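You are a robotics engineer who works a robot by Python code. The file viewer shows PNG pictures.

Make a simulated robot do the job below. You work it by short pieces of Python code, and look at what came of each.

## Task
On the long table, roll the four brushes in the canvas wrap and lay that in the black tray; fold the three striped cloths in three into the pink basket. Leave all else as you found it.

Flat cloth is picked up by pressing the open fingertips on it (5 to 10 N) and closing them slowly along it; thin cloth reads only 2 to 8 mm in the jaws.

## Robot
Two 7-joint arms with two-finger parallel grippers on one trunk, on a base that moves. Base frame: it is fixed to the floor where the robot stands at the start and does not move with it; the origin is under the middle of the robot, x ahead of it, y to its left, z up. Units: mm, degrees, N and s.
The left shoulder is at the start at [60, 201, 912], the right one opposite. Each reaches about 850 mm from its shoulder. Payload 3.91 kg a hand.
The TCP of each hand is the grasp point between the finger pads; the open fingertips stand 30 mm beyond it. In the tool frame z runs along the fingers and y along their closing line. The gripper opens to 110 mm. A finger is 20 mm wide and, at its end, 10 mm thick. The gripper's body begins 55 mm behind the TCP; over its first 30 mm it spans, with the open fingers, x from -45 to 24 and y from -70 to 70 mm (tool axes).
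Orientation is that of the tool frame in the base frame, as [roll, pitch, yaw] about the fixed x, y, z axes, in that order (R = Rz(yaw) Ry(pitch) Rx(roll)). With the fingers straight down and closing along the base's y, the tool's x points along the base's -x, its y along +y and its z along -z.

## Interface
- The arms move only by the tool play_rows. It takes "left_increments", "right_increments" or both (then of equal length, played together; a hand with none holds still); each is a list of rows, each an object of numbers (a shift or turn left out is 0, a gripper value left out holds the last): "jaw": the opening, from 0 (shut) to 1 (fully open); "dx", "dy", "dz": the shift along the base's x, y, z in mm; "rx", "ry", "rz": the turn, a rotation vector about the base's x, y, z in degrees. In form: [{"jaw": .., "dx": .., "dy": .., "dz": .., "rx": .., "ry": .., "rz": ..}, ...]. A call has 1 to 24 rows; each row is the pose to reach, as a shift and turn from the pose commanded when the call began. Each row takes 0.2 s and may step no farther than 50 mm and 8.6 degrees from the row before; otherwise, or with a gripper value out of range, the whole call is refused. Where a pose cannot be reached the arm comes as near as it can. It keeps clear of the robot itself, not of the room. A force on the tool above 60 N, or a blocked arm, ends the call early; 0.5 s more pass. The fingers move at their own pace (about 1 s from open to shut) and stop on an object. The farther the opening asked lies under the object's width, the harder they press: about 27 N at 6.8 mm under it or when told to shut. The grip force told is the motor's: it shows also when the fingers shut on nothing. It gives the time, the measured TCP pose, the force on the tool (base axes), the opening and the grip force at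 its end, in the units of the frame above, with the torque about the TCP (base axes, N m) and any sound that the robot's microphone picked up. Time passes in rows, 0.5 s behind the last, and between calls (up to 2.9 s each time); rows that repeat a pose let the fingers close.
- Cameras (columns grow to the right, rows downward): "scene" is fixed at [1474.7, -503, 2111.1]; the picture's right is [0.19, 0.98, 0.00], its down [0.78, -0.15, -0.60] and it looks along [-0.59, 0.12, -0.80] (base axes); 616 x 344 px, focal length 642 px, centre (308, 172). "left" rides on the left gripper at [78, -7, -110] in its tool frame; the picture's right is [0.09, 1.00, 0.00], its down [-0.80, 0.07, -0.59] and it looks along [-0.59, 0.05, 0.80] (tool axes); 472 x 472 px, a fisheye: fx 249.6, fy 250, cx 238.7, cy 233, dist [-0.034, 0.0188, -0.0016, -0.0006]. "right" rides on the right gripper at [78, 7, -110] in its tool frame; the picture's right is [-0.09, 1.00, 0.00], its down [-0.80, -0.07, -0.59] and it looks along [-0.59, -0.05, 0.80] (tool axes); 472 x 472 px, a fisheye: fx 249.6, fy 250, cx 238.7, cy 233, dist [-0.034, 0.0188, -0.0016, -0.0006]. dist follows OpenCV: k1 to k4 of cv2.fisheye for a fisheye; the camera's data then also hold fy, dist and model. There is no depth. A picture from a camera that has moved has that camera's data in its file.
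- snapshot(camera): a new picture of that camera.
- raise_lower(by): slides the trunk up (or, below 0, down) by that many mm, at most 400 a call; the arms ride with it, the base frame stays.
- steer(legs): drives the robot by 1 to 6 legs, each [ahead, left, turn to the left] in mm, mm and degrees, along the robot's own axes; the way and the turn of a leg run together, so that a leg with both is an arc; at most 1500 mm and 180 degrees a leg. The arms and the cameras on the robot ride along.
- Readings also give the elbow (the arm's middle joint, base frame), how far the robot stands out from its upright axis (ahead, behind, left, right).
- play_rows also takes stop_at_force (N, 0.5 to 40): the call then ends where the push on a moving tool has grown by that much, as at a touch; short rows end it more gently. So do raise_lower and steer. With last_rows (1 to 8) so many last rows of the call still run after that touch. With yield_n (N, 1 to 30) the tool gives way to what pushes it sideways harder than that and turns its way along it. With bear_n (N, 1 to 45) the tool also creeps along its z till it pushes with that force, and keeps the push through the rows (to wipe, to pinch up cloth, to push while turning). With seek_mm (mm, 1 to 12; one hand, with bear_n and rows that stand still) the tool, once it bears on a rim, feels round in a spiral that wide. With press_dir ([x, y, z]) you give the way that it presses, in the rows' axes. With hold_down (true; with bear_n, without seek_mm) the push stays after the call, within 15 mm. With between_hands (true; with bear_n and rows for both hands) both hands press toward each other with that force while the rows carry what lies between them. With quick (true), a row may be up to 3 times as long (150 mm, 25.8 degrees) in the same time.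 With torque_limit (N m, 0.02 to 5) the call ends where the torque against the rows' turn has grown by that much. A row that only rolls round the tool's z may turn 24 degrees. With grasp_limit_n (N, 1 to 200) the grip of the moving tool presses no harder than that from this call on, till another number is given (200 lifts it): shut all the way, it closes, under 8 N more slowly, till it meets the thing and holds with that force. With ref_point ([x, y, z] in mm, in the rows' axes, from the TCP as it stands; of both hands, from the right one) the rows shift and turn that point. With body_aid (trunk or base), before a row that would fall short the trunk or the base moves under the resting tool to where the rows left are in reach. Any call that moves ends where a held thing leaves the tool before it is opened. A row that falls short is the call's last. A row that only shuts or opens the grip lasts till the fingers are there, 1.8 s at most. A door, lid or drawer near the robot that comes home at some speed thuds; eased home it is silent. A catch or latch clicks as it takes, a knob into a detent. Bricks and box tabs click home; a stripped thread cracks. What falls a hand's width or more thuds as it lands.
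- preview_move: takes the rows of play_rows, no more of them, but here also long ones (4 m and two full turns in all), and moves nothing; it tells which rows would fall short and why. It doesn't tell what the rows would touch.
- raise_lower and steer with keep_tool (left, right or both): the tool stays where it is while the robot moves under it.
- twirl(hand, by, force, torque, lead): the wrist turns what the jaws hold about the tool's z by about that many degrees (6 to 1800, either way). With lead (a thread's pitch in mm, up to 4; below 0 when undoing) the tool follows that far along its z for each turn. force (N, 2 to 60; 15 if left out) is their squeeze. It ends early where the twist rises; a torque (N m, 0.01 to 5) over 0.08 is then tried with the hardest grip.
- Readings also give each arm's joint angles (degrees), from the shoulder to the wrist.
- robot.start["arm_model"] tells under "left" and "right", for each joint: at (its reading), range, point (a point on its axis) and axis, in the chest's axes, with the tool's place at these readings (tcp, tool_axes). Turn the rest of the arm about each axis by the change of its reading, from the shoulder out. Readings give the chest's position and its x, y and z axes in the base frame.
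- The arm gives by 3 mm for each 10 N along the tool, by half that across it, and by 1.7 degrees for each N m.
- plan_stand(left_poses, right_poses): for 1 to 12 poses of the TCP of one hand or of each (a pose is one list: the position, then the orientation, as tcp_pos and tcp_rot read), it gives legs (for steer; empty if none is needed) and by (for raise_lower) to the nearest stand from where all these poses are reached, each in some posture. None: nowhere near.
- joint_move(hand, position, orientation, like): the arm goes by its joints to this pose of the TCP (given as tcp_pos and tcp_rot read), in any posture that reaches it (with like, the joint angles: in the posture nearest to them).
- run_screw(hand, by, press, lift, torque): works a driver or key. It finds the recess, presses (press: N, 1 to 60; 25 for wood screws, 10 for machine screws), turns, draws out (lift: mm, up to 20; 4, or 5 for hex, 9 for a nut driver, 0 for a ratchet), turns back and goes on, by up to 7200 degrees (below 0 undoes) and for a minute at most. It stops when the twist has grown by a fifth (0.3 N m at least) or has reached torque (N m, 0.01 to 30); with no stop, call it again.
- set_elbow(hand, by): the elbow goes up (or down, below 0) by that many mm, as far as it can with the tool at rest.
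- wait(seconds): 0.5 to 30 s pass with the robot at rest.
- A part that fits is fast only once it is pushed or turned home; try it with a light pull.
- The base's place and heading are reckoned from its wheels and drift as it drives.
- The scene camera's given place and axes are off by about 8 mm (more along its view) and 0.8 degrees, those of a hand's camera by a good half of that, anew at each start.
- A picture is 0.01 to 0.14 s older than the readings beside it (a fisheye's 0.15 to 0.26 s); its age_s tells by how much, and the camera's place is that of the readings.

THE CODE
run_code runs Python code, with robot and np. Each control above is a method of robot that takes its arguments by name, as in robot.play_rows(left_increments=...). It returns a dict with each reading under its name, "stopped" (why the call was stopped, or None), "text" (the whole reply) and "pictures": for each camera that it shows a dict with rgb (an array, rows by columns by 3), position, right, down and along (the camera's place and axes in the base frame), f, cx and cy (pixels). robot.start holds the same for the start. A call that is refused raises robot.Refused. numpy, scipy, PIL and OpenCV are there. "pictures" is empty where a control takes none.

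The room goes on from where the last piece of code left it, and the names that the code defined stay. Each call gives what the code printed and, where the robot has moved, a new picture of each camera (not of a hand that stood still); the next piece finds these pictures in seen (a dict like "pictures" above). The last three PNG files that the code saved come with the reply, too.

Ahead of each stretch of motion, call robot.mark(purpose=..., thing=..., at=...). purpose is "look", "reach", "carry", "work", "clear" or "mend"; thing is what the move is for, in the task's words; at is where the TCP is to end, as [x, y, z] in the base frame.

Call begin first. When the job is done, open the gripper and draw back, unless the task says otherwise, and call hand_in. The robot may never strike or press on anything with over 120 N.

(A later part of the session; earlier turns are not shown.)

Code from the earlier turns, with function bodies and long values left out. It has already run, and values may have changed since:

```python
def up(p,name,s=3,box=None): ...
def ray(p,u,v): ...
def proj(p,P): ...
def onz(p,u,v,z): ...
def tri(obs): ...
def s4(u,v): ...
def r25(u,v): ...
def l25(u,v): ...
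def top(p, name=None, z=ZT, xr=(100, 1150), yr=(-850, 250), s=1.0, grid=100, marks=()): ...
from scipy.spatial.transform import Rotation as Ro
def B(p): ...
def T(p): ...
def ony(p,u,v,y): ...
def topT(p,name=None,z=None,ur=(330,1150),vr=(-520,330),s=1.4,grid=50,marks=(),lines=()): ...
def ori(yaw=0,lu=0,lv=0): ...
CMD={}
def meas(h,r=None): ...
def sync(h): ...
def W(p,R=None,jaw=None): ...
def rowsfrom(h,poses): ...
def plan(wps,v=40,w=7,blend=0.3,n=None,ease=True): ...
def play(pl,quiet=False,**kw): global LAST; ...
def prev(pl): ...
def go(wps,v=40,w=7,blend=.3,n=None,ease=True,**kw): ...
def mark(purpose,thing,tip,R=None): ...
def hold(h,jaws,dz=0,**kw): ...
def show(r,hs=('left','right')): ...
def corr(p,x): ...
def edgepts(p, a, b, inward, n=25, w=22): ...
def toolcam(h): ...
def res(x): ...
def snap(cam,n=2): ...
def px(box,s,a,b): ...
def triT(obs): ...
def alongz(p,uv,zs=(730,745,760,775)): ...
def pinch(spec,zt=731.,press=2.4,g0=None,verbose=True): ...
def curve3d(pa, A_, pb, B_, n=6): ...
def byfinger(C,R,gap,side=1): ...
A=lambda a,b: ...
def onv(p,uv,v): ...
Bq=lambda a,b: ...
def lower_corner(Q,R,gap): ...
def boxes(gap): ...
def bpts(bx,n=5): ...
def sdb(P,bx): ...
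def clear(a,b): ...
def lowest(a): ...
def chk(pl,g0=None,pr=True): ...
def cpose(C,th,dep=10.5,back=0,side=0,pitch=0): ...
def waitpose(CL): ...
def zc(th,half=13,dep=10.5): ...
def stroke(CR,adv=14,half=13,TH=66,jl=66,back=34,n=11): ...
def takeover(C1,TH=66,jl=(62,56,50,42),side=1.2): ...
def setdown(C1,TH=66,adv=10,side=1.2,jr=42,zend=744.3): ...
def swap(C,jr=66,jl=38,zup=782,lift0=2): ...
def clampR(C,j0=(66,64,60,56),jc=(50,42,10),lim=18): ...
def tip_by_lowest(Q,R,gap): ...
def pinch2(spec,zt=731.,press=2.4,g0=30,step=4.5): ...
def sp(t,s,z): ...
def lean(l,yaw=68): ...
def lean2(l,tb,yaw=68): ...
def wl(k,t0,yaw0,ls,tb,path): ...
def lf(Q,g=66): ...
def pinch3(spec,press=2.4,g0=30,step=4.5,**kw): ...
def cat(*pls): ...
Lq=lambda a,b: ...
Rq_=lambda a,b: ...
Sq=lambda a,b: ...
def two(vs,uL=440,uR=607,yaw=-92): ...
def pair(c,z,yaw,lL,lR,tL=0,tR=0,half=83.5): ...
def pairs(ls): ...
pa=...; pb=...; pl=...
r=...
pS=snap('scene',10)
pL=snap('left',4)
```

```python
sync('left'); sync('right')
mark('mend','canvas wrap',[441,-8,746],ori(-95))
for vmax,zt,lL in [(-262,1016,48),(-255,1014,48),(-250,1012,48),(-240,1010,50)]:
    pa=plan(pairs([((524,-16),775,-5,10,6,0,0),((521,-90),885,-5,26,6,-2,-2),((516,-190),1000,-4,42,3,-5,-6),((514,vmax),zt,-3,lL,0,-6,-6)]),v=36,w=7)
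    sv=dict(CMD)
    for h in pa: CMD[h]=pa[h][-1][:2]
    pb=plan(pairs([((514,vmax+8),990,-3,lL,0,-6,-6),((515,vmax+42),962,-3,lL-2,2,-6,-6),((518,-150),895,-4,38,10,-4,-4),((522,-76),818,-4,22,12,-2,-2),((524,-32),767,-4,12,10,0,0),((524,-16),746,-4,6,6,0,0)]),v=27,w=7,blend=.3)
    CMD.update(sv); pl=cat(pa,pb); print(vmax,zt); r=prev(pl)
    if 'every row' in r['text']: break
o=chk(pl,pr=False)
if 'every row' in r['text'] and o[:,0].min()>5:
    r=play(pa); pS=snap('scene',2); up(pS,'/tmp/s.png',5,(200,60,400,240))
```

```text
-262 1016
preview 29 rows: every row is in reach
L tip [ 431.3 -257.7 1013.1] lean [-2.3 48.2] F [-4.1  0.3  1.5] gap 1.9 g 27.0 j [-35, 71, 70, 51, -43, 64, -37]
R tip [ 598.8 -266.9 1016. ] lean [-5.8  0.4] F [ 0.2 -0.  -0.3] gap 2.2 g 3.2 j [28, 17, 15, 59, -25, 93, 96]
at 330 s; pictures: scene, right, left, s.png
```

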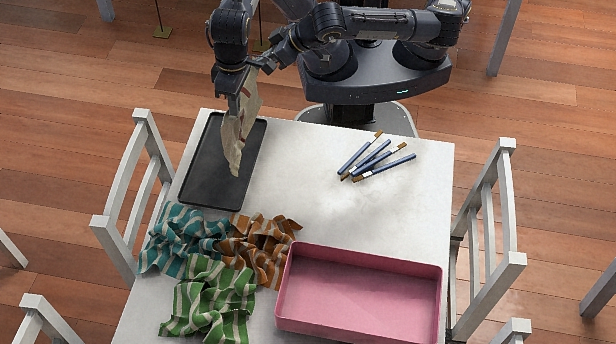

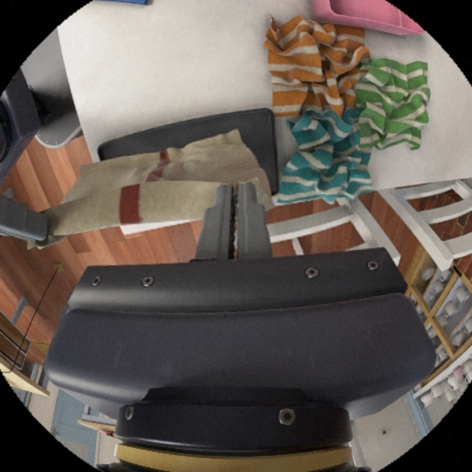

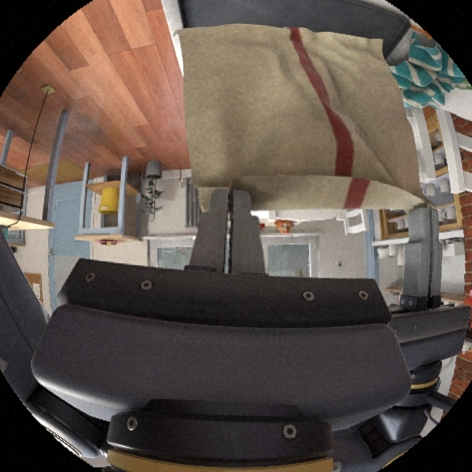

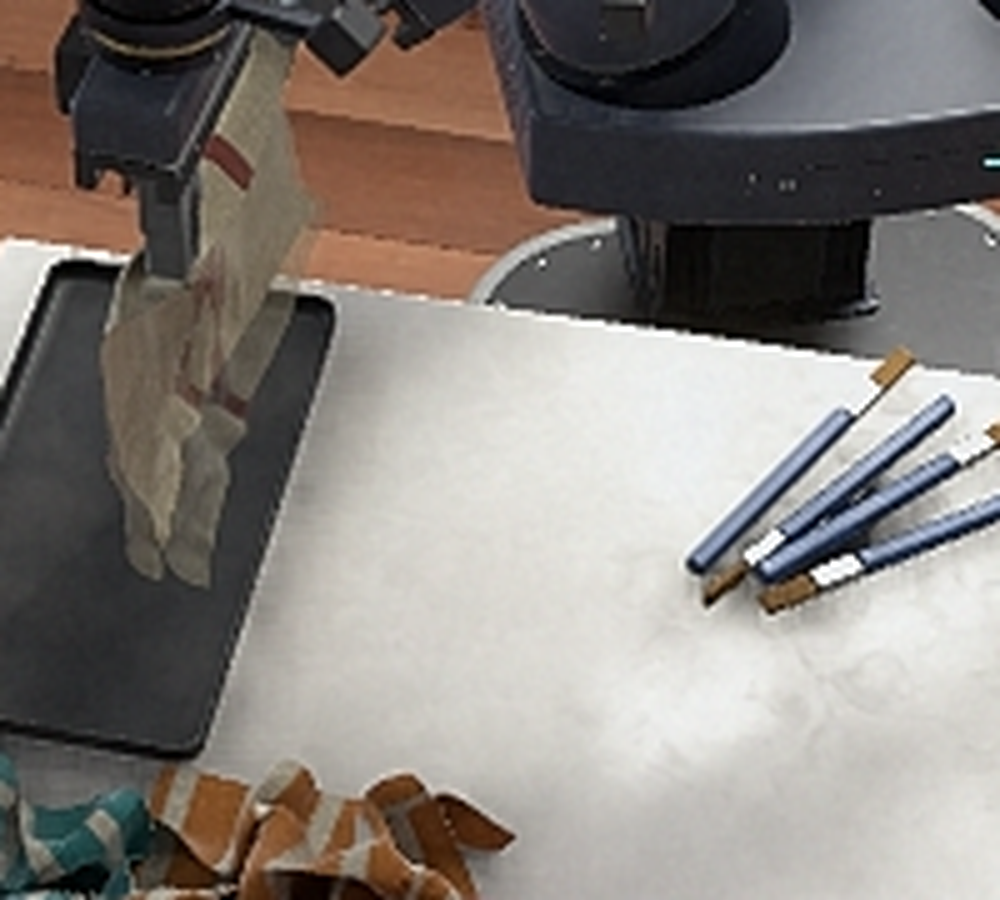

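```python
pS=snap('scene',8); pL=snap('left',4); pR=snap('right',6); pR_cloths=pR
up(pL,'/tmp/c.png',4,(160,0,410,120)); up(pR,'/tmp/a.png',4.5,(50,110,290,210)); up(pS,'/tmp/s.png',10,(205,85,285,190))
```

```text
at 332 s; pictures: c.png, a.png, s.png
```

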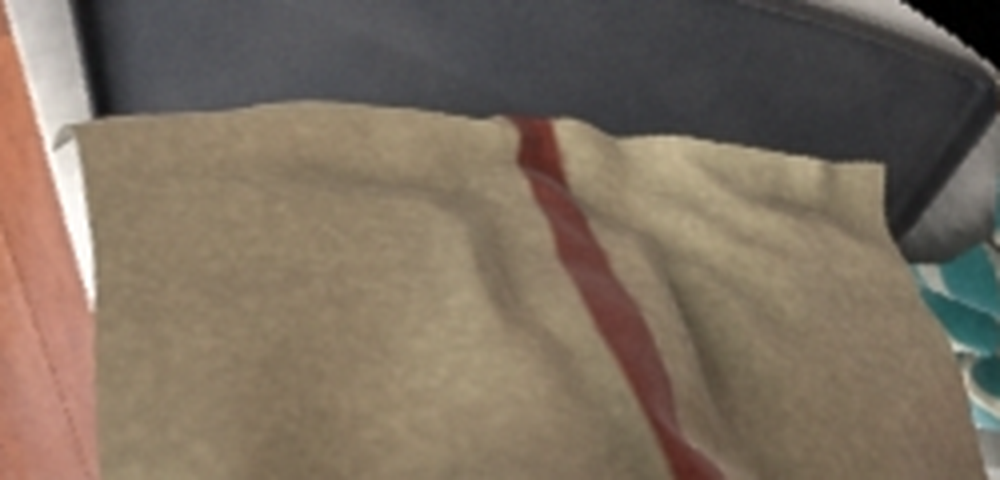

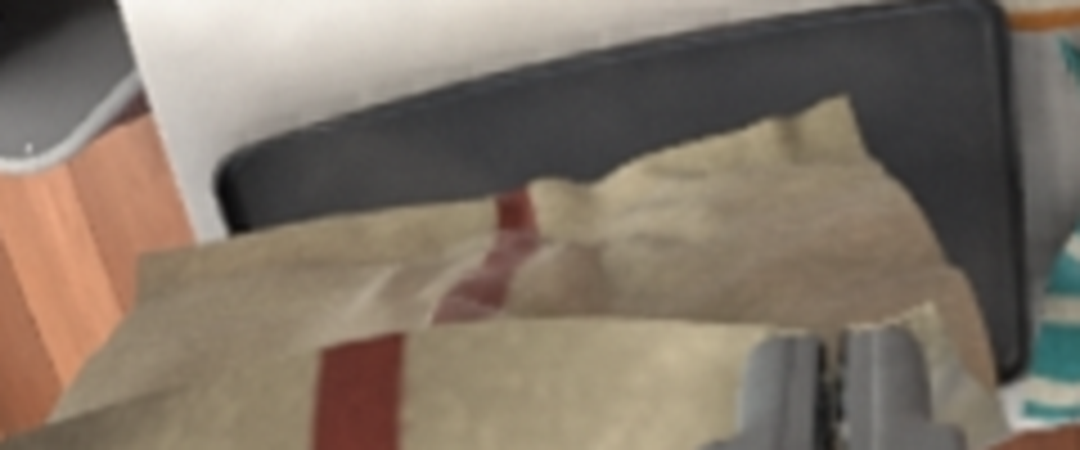

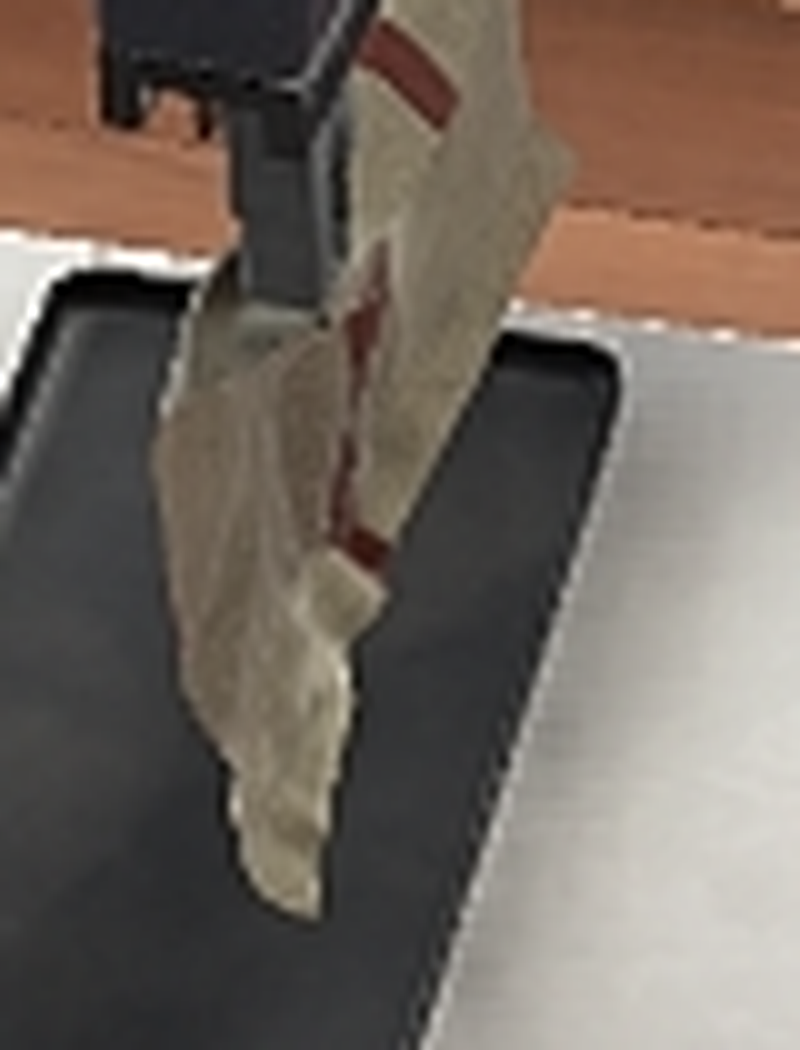

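```python
Lq=lambda a,b:(pL,px((160,0),4,a,b)); Rq_=lambda a,b:(pR,px((50,110),4.5,a,b)); Sq=lambda a,b:(pS,px((205,85),10,a,b))
print('far corner',triT([Lq(884,163),Rq_(848,94),Sq(320,918)]))
print('stripe',triT([Lq(532,116),Rq_(513,193),Sq(386,560)]))
print('near corner',triT([Lq(75,125),Rq_(138,254)]),triT([Lq(55,148),Rq_(138,254)]))
print('stripe bend',triT([Lq(540,175),Rq_(518,238),Sq(338,533)]))
```

```text
far corner (array([ 621.9, -273.8,  797.1]), [0.5, 1.6, 2.0])
stripe (array([ 506.8, -283.7,  800.4]), [1.2, 1.6, 0.9])
near corner (array([ 384.3, -259.4,  834.4]), [0.8, 0.8]) (array([ 381.8, -261.2,  836.8]), [3.1, 3.1])
stripe bend (array([ 509.1, -295.8,  813.8]), [0.5, 1.7, 1.4])
at 332 s; pictures: none, as the robot has not moved
```

```python
for vmax,lL in [(-300,52),(-290,52),(-280,50),(-270,50)]:
    pb=plan(pairs([((520,vmax),985,-2,lL,0,-6,-6),((522,vmax),922,-2,lL,0,-6,-6),((522,-250),918,-2,46,3,-6,-6),((522,-200),922,-3,40,6,-5,-5),((522,-150),884,-4,34,10,-4,-4),((523,-80),815,-4,22,12,-2,-2),((524,-34),767,-4,12,10,0,0),((524,-16),746,-4,6,6,0,0)]),v=22,w=7,blend=.3)
    print(vmax); r=prev(pb)
    if 'every row' in r['text']: break
o=chk(pb,pr=False)
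if 'every row' in r['text'] and o[:,0].min()>5:
    r=play(pb); pS=snap('scene',4); topT(pS,'/tmp/b.png',733,(330,700),(-320,200),2,20)
```

```text
-300
preview 24 rows: every row is in reach
L tip [440.6  -9.6 742.8] lean [0.7 6.2] F [-0.1 -0.3  0.4] gap 1.9 g 27.3 j [-18, 70, 47, 79, -56, 70, -37]
R tip [608.1 -21.8 745.8] lean [0.6 6. ] F [-0.1 -0.3 -0.3] gap 2.6 g 2.4 j [9, 47, 17, 76, -41, 69, 138]
at 337 s; pictures: scene, right, left, b.png
```

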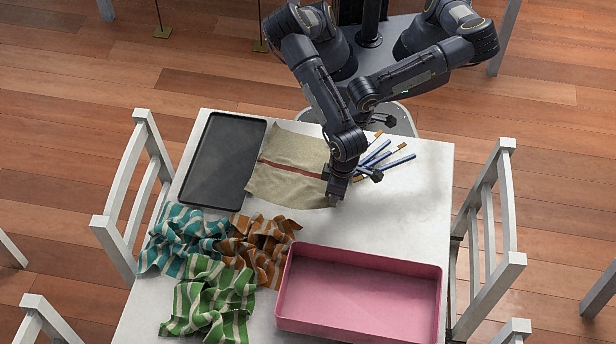

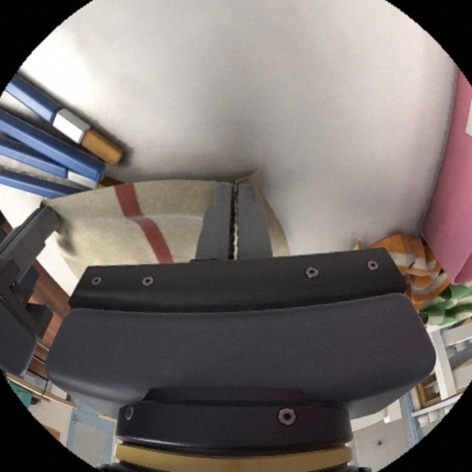

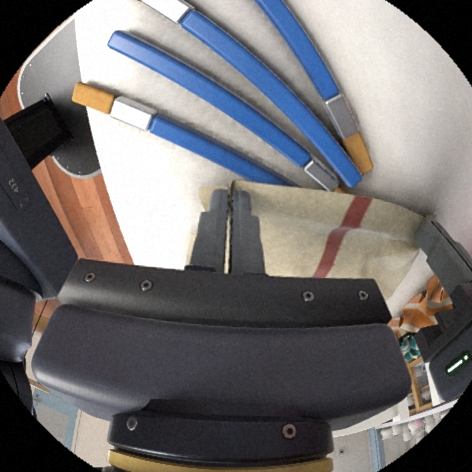

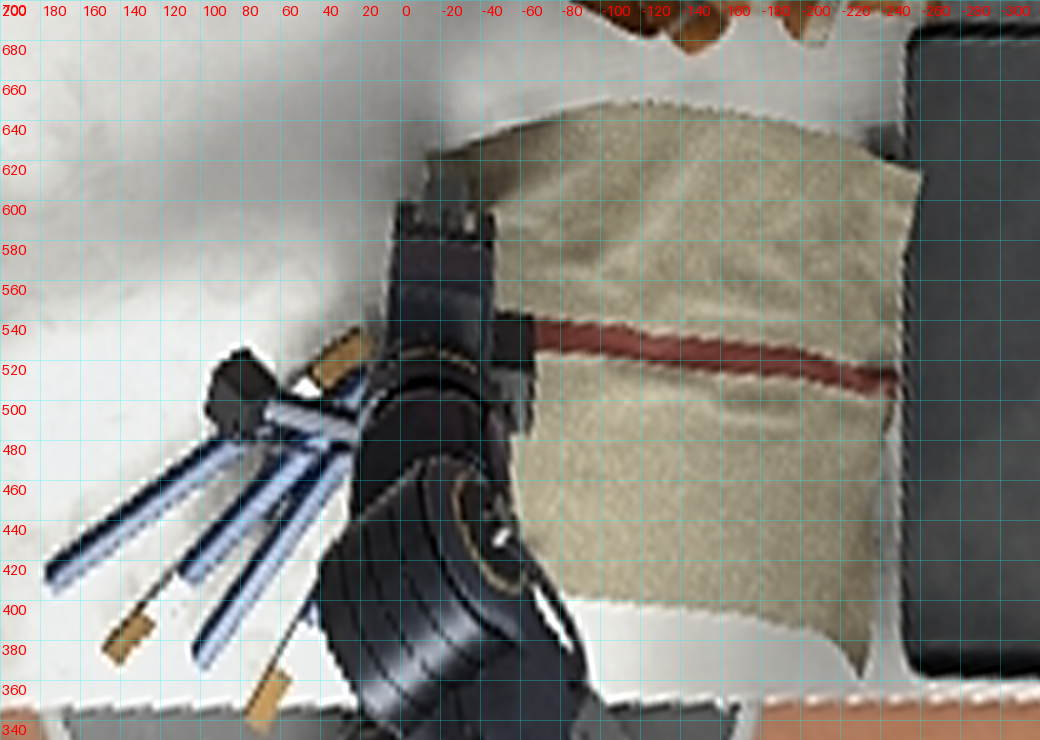

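```python
sync('left'); sync('right')
pL0,RL0=CMD['left']; pR0,RR0=CMD['right']
r=play({'left':[(pL0+[-9,0,-1],RL0,22),(pL0+[-13,0,1],RL0,28)],'right':[(pR0+[9,-1,-6],RR0,22),(pR0+[14,-1,-6],RR0,30)]},quiet=True)
Rb=ori(-42); cb=np.array([452,63,735.])
mark('mend','brushes',cb,Rb)
pl=plan({'left':[W(pL0+[-14,2,32],RL0,30),W([405,100,820],ori(-94,0,8),30),W([380,205,835],ori(-94,0,10),30),W([375,215,835],ori(-94,0,10),30)],
         'right':[W(pR0+[15,0,28],RR0,30),W([585,-5,805],ori(-78),60),W([500,40,808],ori(-52),100),W(cb+[0,0,60],Rb,108)]},v=30,w=8,blend=.3)
o=chk(pl); r=prev(pl)
if 'every row' in r['text'] and o[:,0].min()>5:
    r=play(pl); pR=snap('right',3); pS=snap('scene',4)
    topT(pR,'/tmp/c.png',742,(330,600),(-60,200),3.6,10,marks=[cb[:2]]); topT(pS,'/tmp/b.png',733,(330,700),(-320,200),2,20)
```

```text
clear [76, 75, 72, 70, 77, 72, 53, 48, 56, 55, 45, 35, 35] 
 lowL [756, 776, 787, 797, 808, 817, 822, 826, 829, 832, 833, 833, 833] 
 lowR [754, 773, 782, 790, 797, 804, 806, 806, 807, 807, 802, 797, 795]
preview 13 rows: every row is in reach
L tip [375.9 215.  835.2] lean [-0.   9.8] F [-0.7 -0.1  0.4] gap 30.7 g 0.0 j [20, 43, 61, 99, -45, 75, -59]
R tip [453.   63.1 795.6] lean [-0.1  0.1] F [-0.2  0.2 -0.5] gap 106.2 g 0.1 j [5, 35, 32, 101, -41, 64, 111]
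at 342 s; pictures: scene, right, left, c.png, b.png
```

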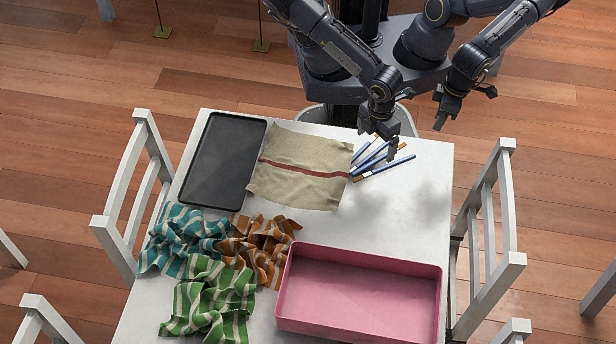

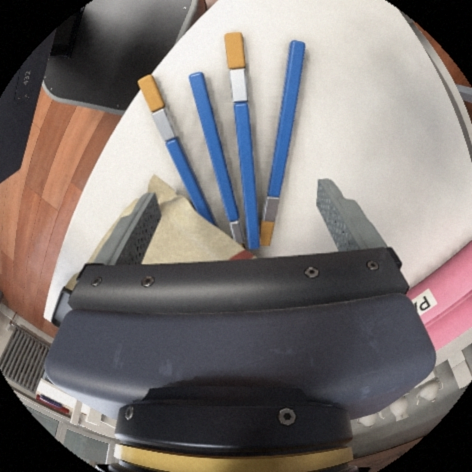

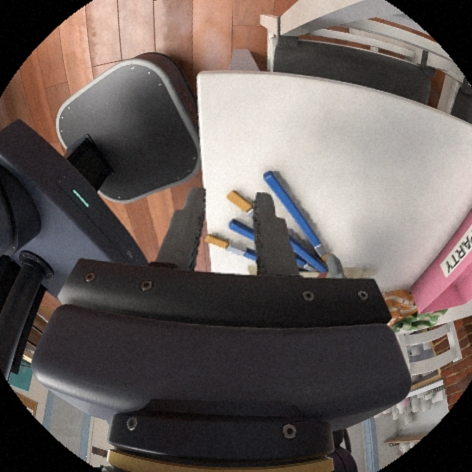

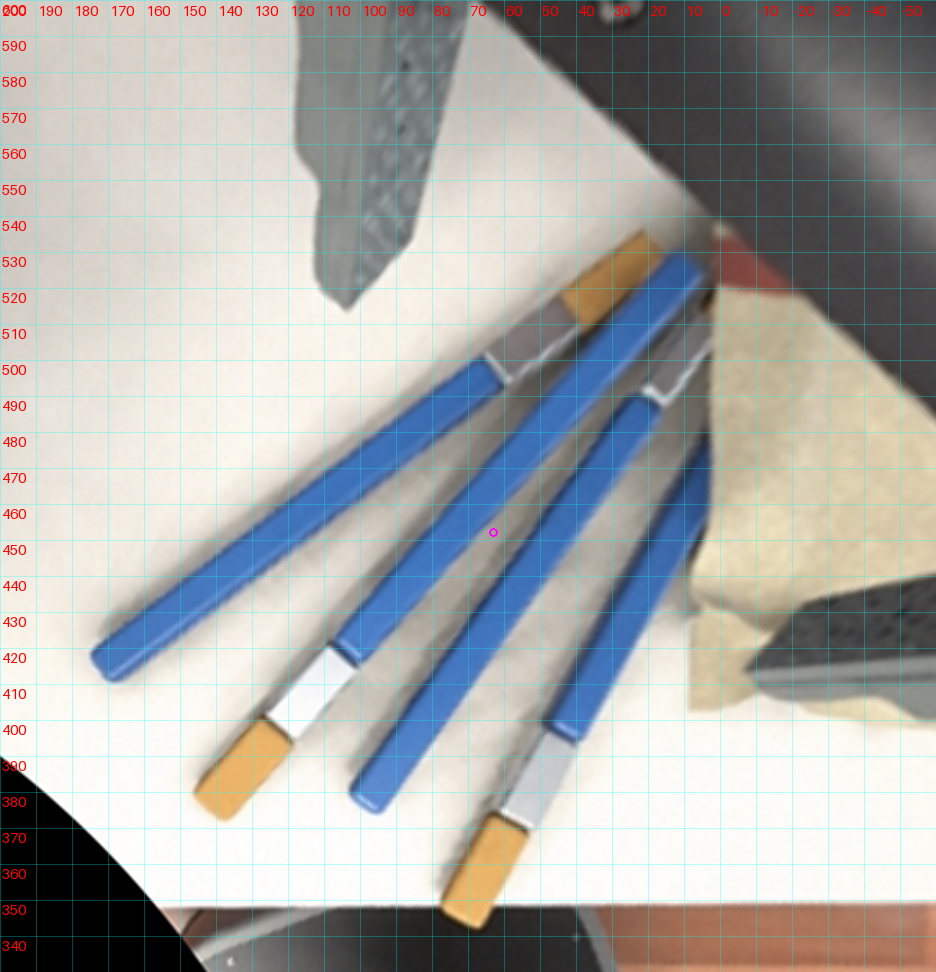

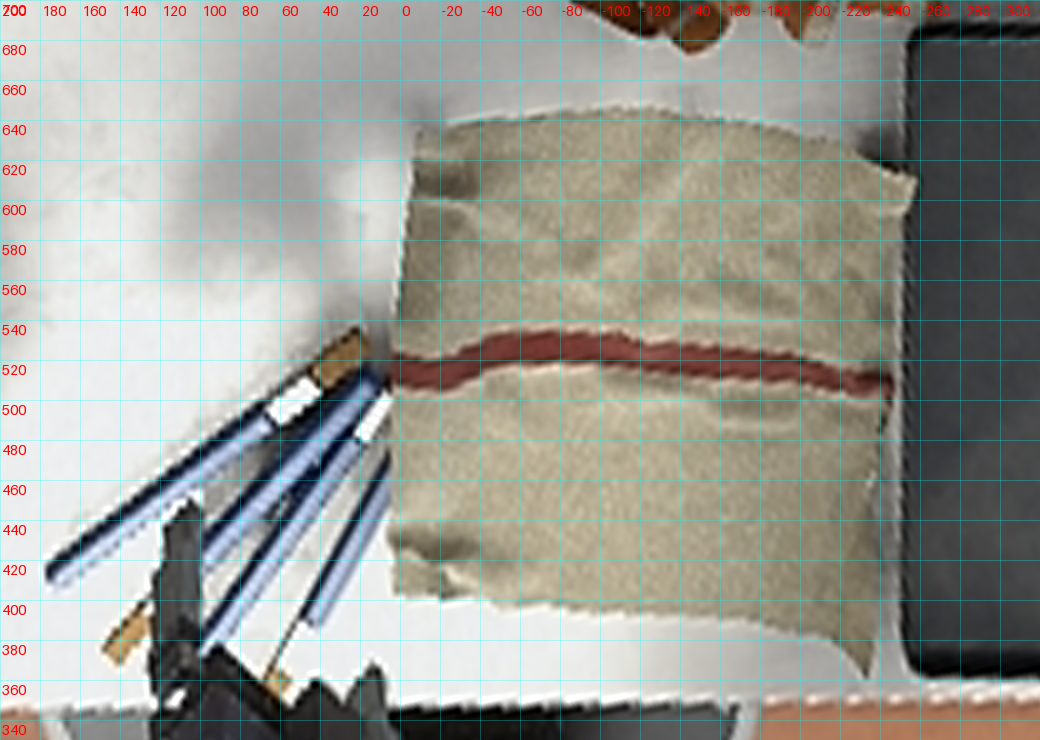

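```python
sync('right'); Rb=ori(-40); cb=np.array([454,58.5,733.6])
r=go({'right':[W(cb+[0,0,22],Rb,108),W(cb+[0,0,1.5],Rb,108)]},v=18,grasp_limit_n=200)
if abs(r['right_force'][2])<3:
    r=play({'right':[(cb+[0,0,.3*(i<1)],Rb,j) for i,j in enumerate((98,88,78,68,58,30))]},grasp_limit_n=16)
pR=snap('right',1); pS=snap('scene',2); pL=snap('left',2)
up(pR,'/tmp/a.png',3,(80,0,400,290)); up(pS,'/tmp/s.png',7,(320,110,440,210))
```

```text
L tip [375.8 215.  835.2] lean [-0.   9.8] F [-0.7 -0.3  0.5] gap 30.7 g 0.0 j [20, 42, 61, 99, -45, 75, -59]
R tip [453.3  58.2 734.7] lean [ 0.1 -0.2] F [-0.2  0.6 -0.6] gap 106.2 g 0.0 j [6, 40, 28, 105, -47, 55, 112]
L tip [375.8 215.1 835.2] lean [-0.   9.8] F [-0.6 -0.2  0.4] gap 30.7 g 0.0 j [20, 43, 61, 99, -45, 74, -59]
R tip [453.7  58.1 733.7] lean [-0.1 -0.1] F [-0.2  0.2  1.1] gap 48.6 g 15.0 j [6, 41, 29, 105, -48, 56, 112]
at 354 s; pictures: scene, right, a.png, s.png
```

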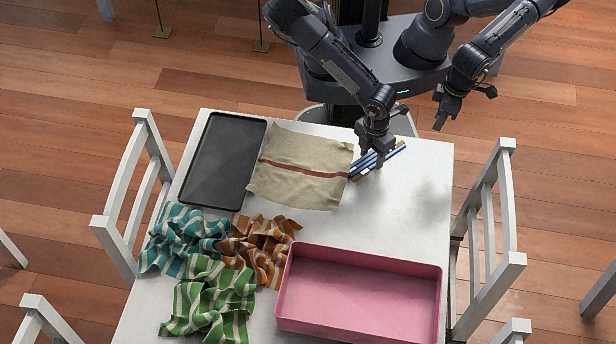

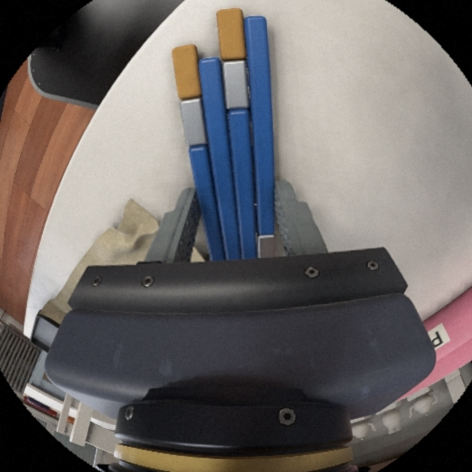

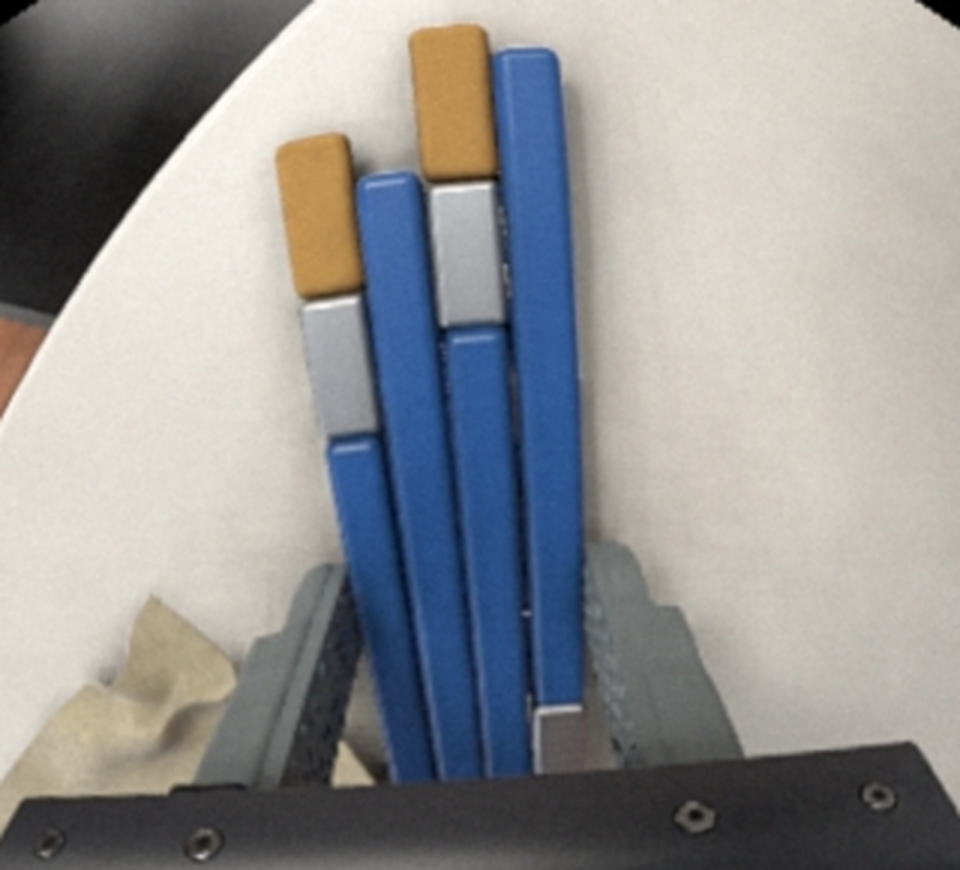

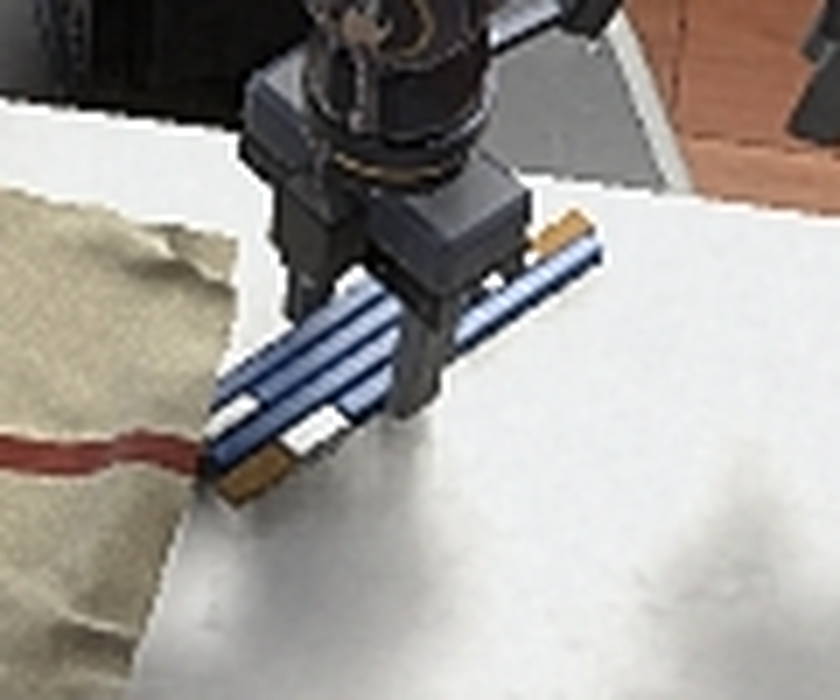

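```python
a40=Ro.from_euler('z',-40,degrees=True).apply([1,0,0]); pe=np.array([522,-105,734.6]); Re=ori(-5)
mark('carry','brushes',pe,Re)
pl=plan({'right':[W(cb-16*a40+[0,4,2],Rb,20),W(cb-32*a40+[0,10,8],Rb,20),W(cb-26*a40+[0,8,38],ori(-37),20),W([505,-70,775],ori(-10),20),W(pe+[0,0,24],Re,20),W(pe+[0,0,4],Re,20)]},v=24,w=6,blend=.25)
o=chk(pl,{'right':49},pr=False); r=prev(pl)
if 'every row' in r['text'] and o[:,0].min()>5:
    r=play(pl,grasp_limit_n=25)
    if not r['stopped'] and r['right_finger_gap']>45:
        r=play({'right':[(pe+[0,0,z],Re,None) for z in (1.5,0)]},stop_at_force=4)
        p=CMD['right'][0]
        r=play({'right':[(p,Re,60)]},grasp_limit_n=200)
pR=snap('right',1); pS=snap('scene',2)
up(pR,'/tmp/a.png',3,(80,0,400,290)); up(pS,'/tmp/s.png',6,(230,100,380,230))
```

```text
preview 15 rows: every row is in reach
L tip [376.  214.6 835.2] lean [-0.   9.8] F [-0.7 -0.2  0.2] gap 30.7 g 0.1 j [20, 43, 61, 99, -45, 74, -59]
R tip [ 521.1 -105.8  738.1] lean [ 0.2 -0.2] F [-0.3 -0.  -1.1] gap 48.3 g 27.0 j [35, 33, 35, 104, -47, 57, 51]
L tip [376.  214.6 835.2] lean [-0.   9.8] F [-0.8  0.   0.3] gap 30.7 g 0.1 j [20, 43, 61, 99, -45, 74, -59]
R tip [ 521.8 -106.   734.5] lean [ 0.2 -0.2] F [-0.2 -0.2 -0.1] gap 48.3 g 26.7 j [35, 33, 34, 104, -47, 56, 51]
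L tip [376.  214.6 835.2] lean [-0.   9.8] F [-0.7 -0.1  0.3] gap 30.7 g 0.1 j [20, 43, 61, 99, -45, 74, -59]
R tip [ 521.7 -106.2  734.7] lean [ 0.2 -0.2] F [-0.1 -0.4  0. ] gap 60.2 g 0.0 j [35, 33, 34, 104, -47, 56, 51]
at 360 s; pictures: scene, right, a.png, s.png
```

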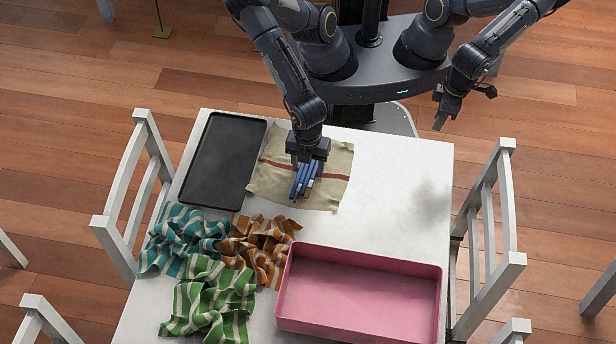

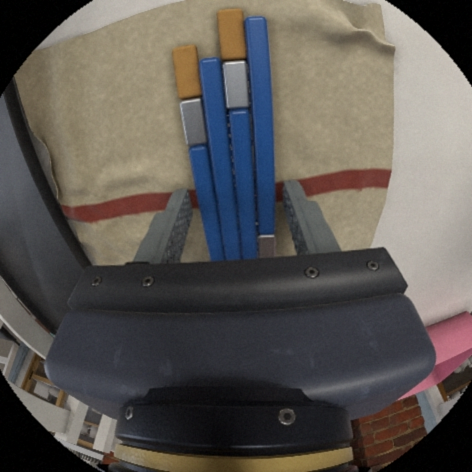

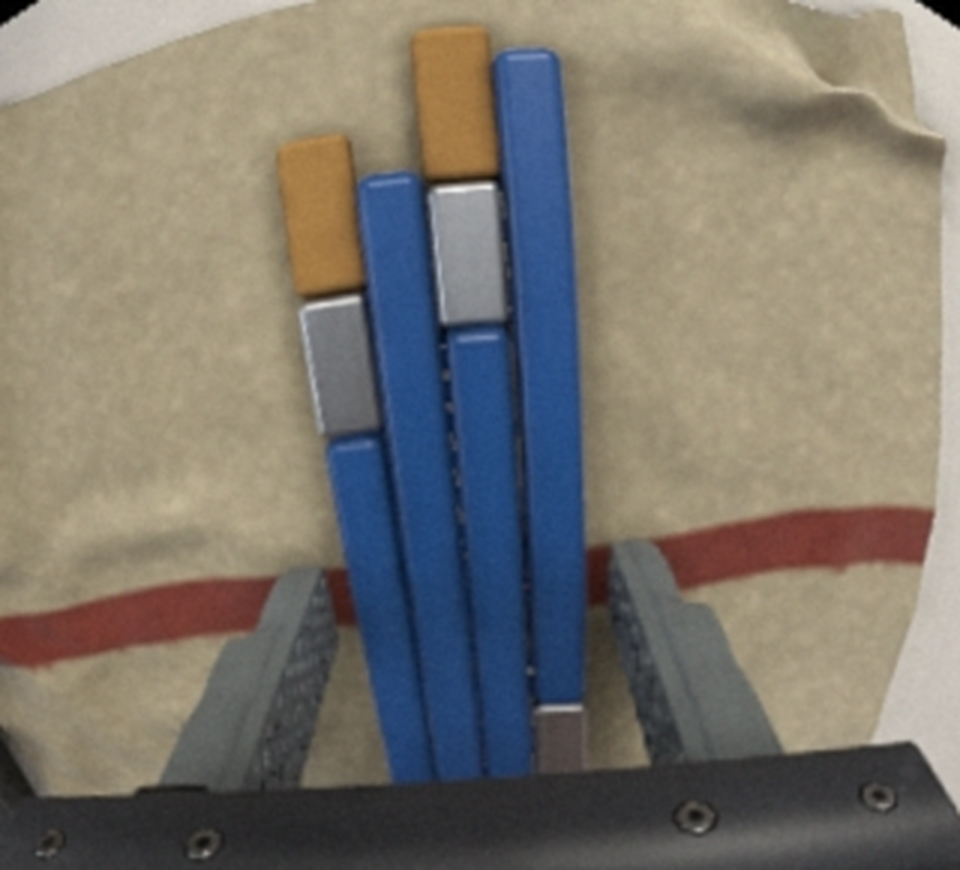

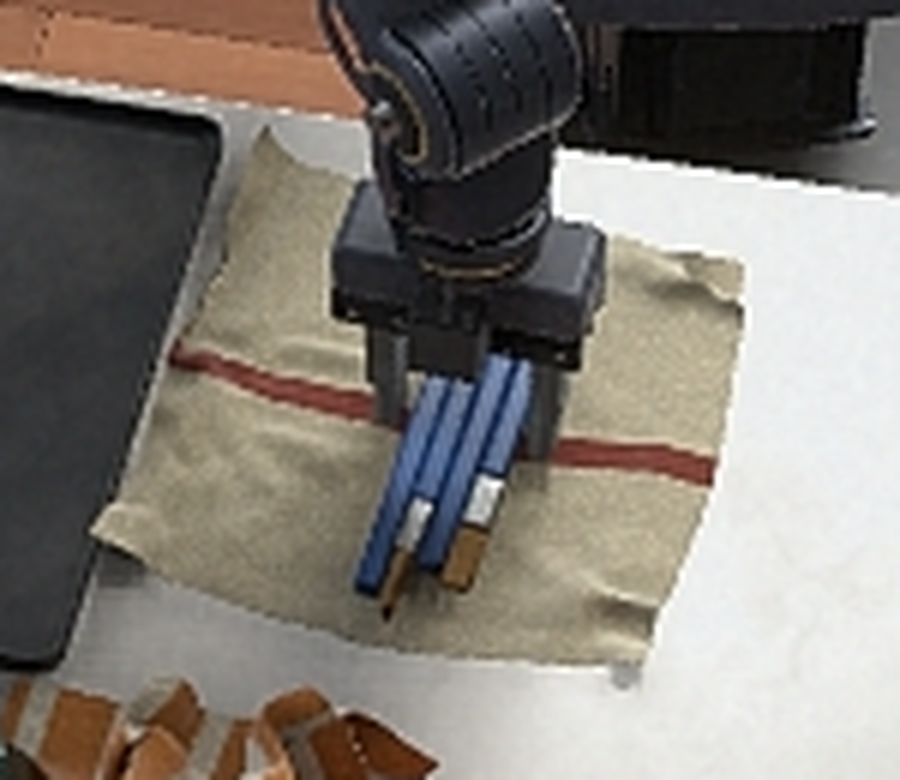

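```python
sync('left'); sync('right'); pR0,RR0=CMD['right']
RLa=ori(-93); RRa=ori(-97)
mark('reach','canvas wrap',[436,-2,731],RLa)
pl=plan({'left':[W([378,205,833]),W([385,170,825],ori(-94,0,8)),W([410,60,795],ori(-93,0,2),30),W([426,-2,762],RLa,30)],
         'right':[W(pR0+[2,0,32],ori(-8),58),W([560,-75,785],ori(-45),40),W([598,-32,778],ori(-82),30),W([608,-16,762],RRa,30)]},v=32,w=8.3,blend=.3)
o=chk(pl); r=prev(pl)
if 'every row' in r['text'] and o[:,0].min()>5:
    r=play(pl); pR=snap('right',3); pL=snap('left',3); pS=snap('scene',4)
    topT(pR,'/tmp/a.png',733,(520,670),(-90,40),5,10); topT(pL,'/tmp/c.png',733,(370,520),(-90,40),5,10); topT(pS,'/tmp/b.png',733,(340,680),(-280,40),2.8,20)
```

```text
clear [248, 227, 203, 182, 166, 150, 128, 100, 76, 76, 75, 66, 64, 61] 
 lowL [832, 830, 828, 827, 825, 823, 818, 812, 805, 799, 790, 777, 767, 762] 
 lowR [751, 768, 773, 777, 781, 784, 784, 782, 781, 779, 776, 769, 764, 762]
preview 14 rows: every row is in reach
L tip [425.4  -1.2 762.8] lean [ 0.2 -0.2] F [-0.  -0.2  0.1] gap 30.7 g 0.0 j [-21, 67, 46, 81, -57, 76, -33]
R tip [606.9 -15.  761.8] lean [0.2 0.1] F [-0.5  0.5 -0.5] gap 31.4 g 0.0 j [11, 44, 18, 78, -36, 66, 137]
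at 364 s; pictures: scene, right, left, a.png, c.png, b.png
```

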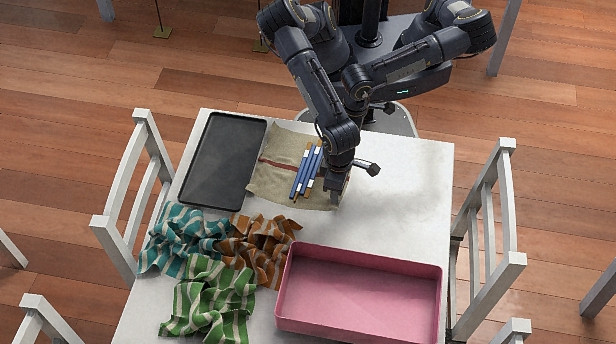

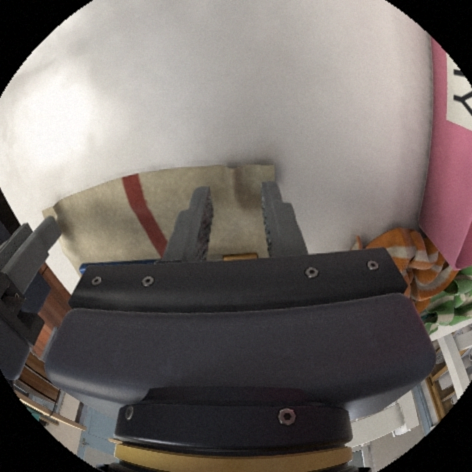

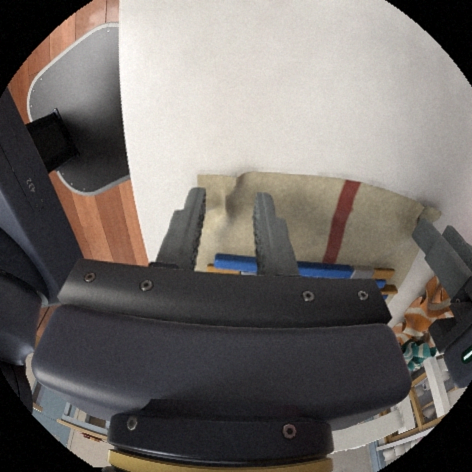

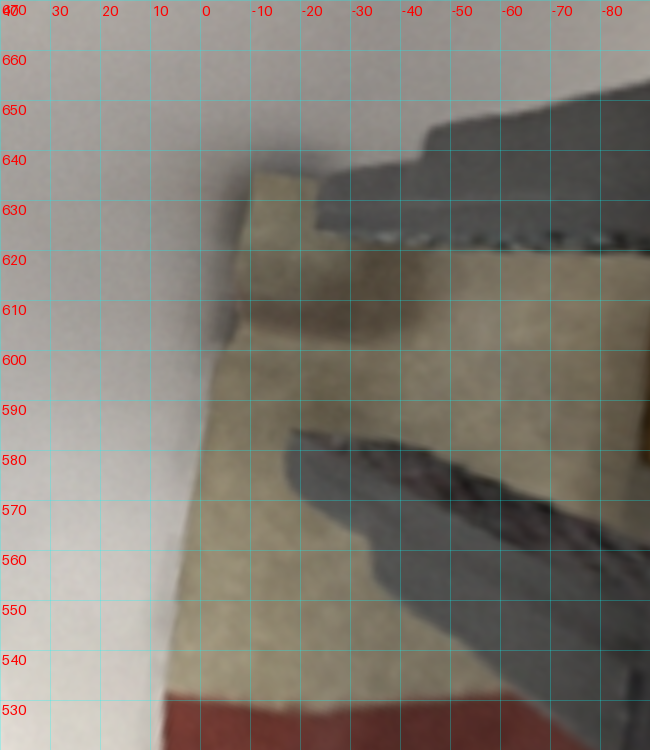

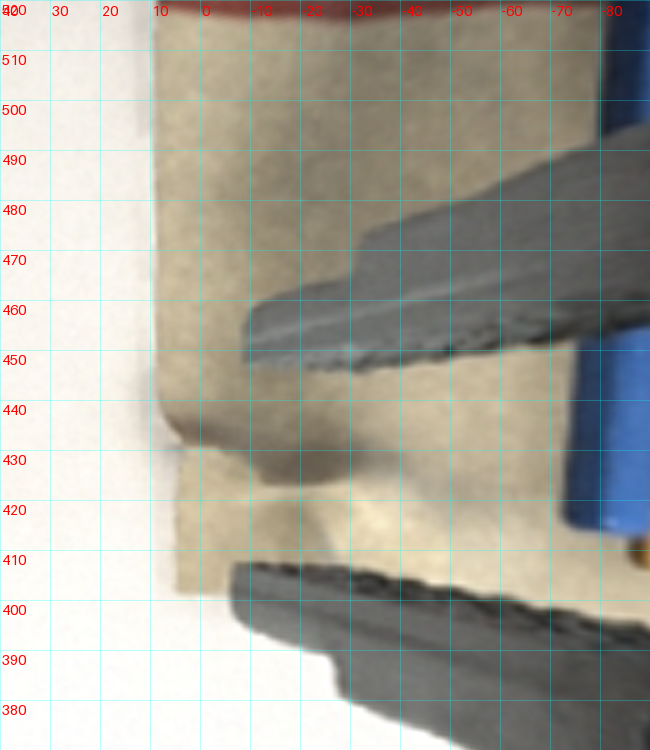

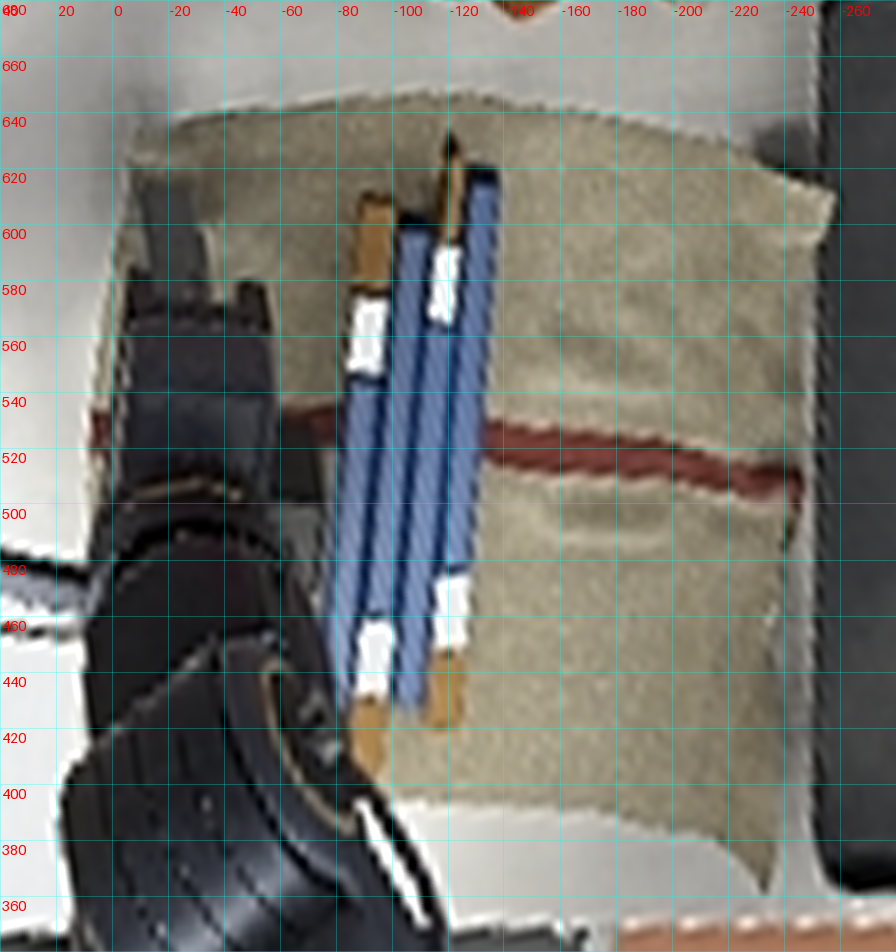

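```python
sync('left'); sync('right')
pp=pinch3({'left':(428,0,731.,RLa,0),'right':(606,-13,731.,RRa,0)},g0=27)
pa={h:[(np.r_[pp[h][0][0][:2],z],pp[h][0][1],27) for z in (752,741)] for h in pp}
r=play(cat(pa,pp),grasp_limit_n=200)
if min(r['left_finger_gap'],r['right_finger_gap'])>1:
    sync('left'); sync('right')
    YW=-5; aa=Ro.from_euler('z',YW,degrees=True).apply([1,0,0]); ee=np.cross([0,0,1],aa)
    pL0,pR0=CMD['left'][0],CMD['right'][0]
    def arc(p0,free,pts,leans,yaw0,tb=0,dt=0):
        F=np.r_[p0[:2],731.]-free*ee+50*ee; o=[]
        for i,((s,z),l) in enumerate(zip(pts,leans)):
            f=min(1,i/5); o.append(W(F-(s if i else -free)*ee+[0,0,z]+dt*f*aa,Ro.from_rotvec(-tb*f*ee,degrees=True)*Ro.from_rotvec(l*aa,degrees=True)*ori(yaw0+(-95-yaw0)*f),0))
        return o
    pts=[(-72,9),(-66,26),(-47,53),(-15,71),(20,69),(47,49),(61,30),(67,22)]
    for k in (1,.8,.6,.4):
        ln=np.array([0,2,9,17,25,32,37,38])
        pl=plan({'left':arc(pL0,72,pts,ln*k,-93,6,1),'right':arc(pR0,75,pts,ln,-97,0,-1)},v=15,w=6,blend=.2)
        r=prev(pl)
        if 'every row' in r['text']: break
    o=chk(pl,pr=False); print(k,o.min(0))
    if 'every row' in r['text'] and o[:,0].min()>5:
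        mark('work','canvas wrap',pl['left'][-1][0],pl['left'][-1][1])
        r=play(pl)
pR=snap('right',1); pL=snap('left',1); pS=snap('scene',3)
up(pR,'/tmp/a.png',3,(10,60,340,280)); up(pL,'/tmp/c.png',3,(130,60,460,280)); up(pS,'/tmp/s.png',6,(240,100,390,230))
```

```text
L tip [430.2   0.  731.2] lean [-0.6  0.6] F [ 3.5 -1.   6.1] gap 4.8 g 7.1 j [-20, 69, 44, 82, -59, 71, -32]
R tip [605.3 -12.4 731.1] lean [0.1 0.1] F [-3.8 -1.   7.2] gap 3.5 g 3.9 j [12, 47, 18, 79, -38, 62, 139]
preview 18 rows: every row is in reach
1 [ 53.90177737 732.39465894 732.47331931]
L tip [423.5 -89.  750.2] lean [ -9.7 -38.1] F [ 5.9 -0.5 -0.2] gap 1.9 g 26.7 j [-56, 88, 32, 45, -67, 105, -30]
R tip [ 595.4 -103.7  750. ] lean [ -3.5 -37.9] F [-3.5  0.4  1. ] gap 1.9 g 26.8 j [56, 41, 42, 90, -8, 49, 94]
at 376 s; pictures: scene, right, left, a.png, c.png, s.png
```

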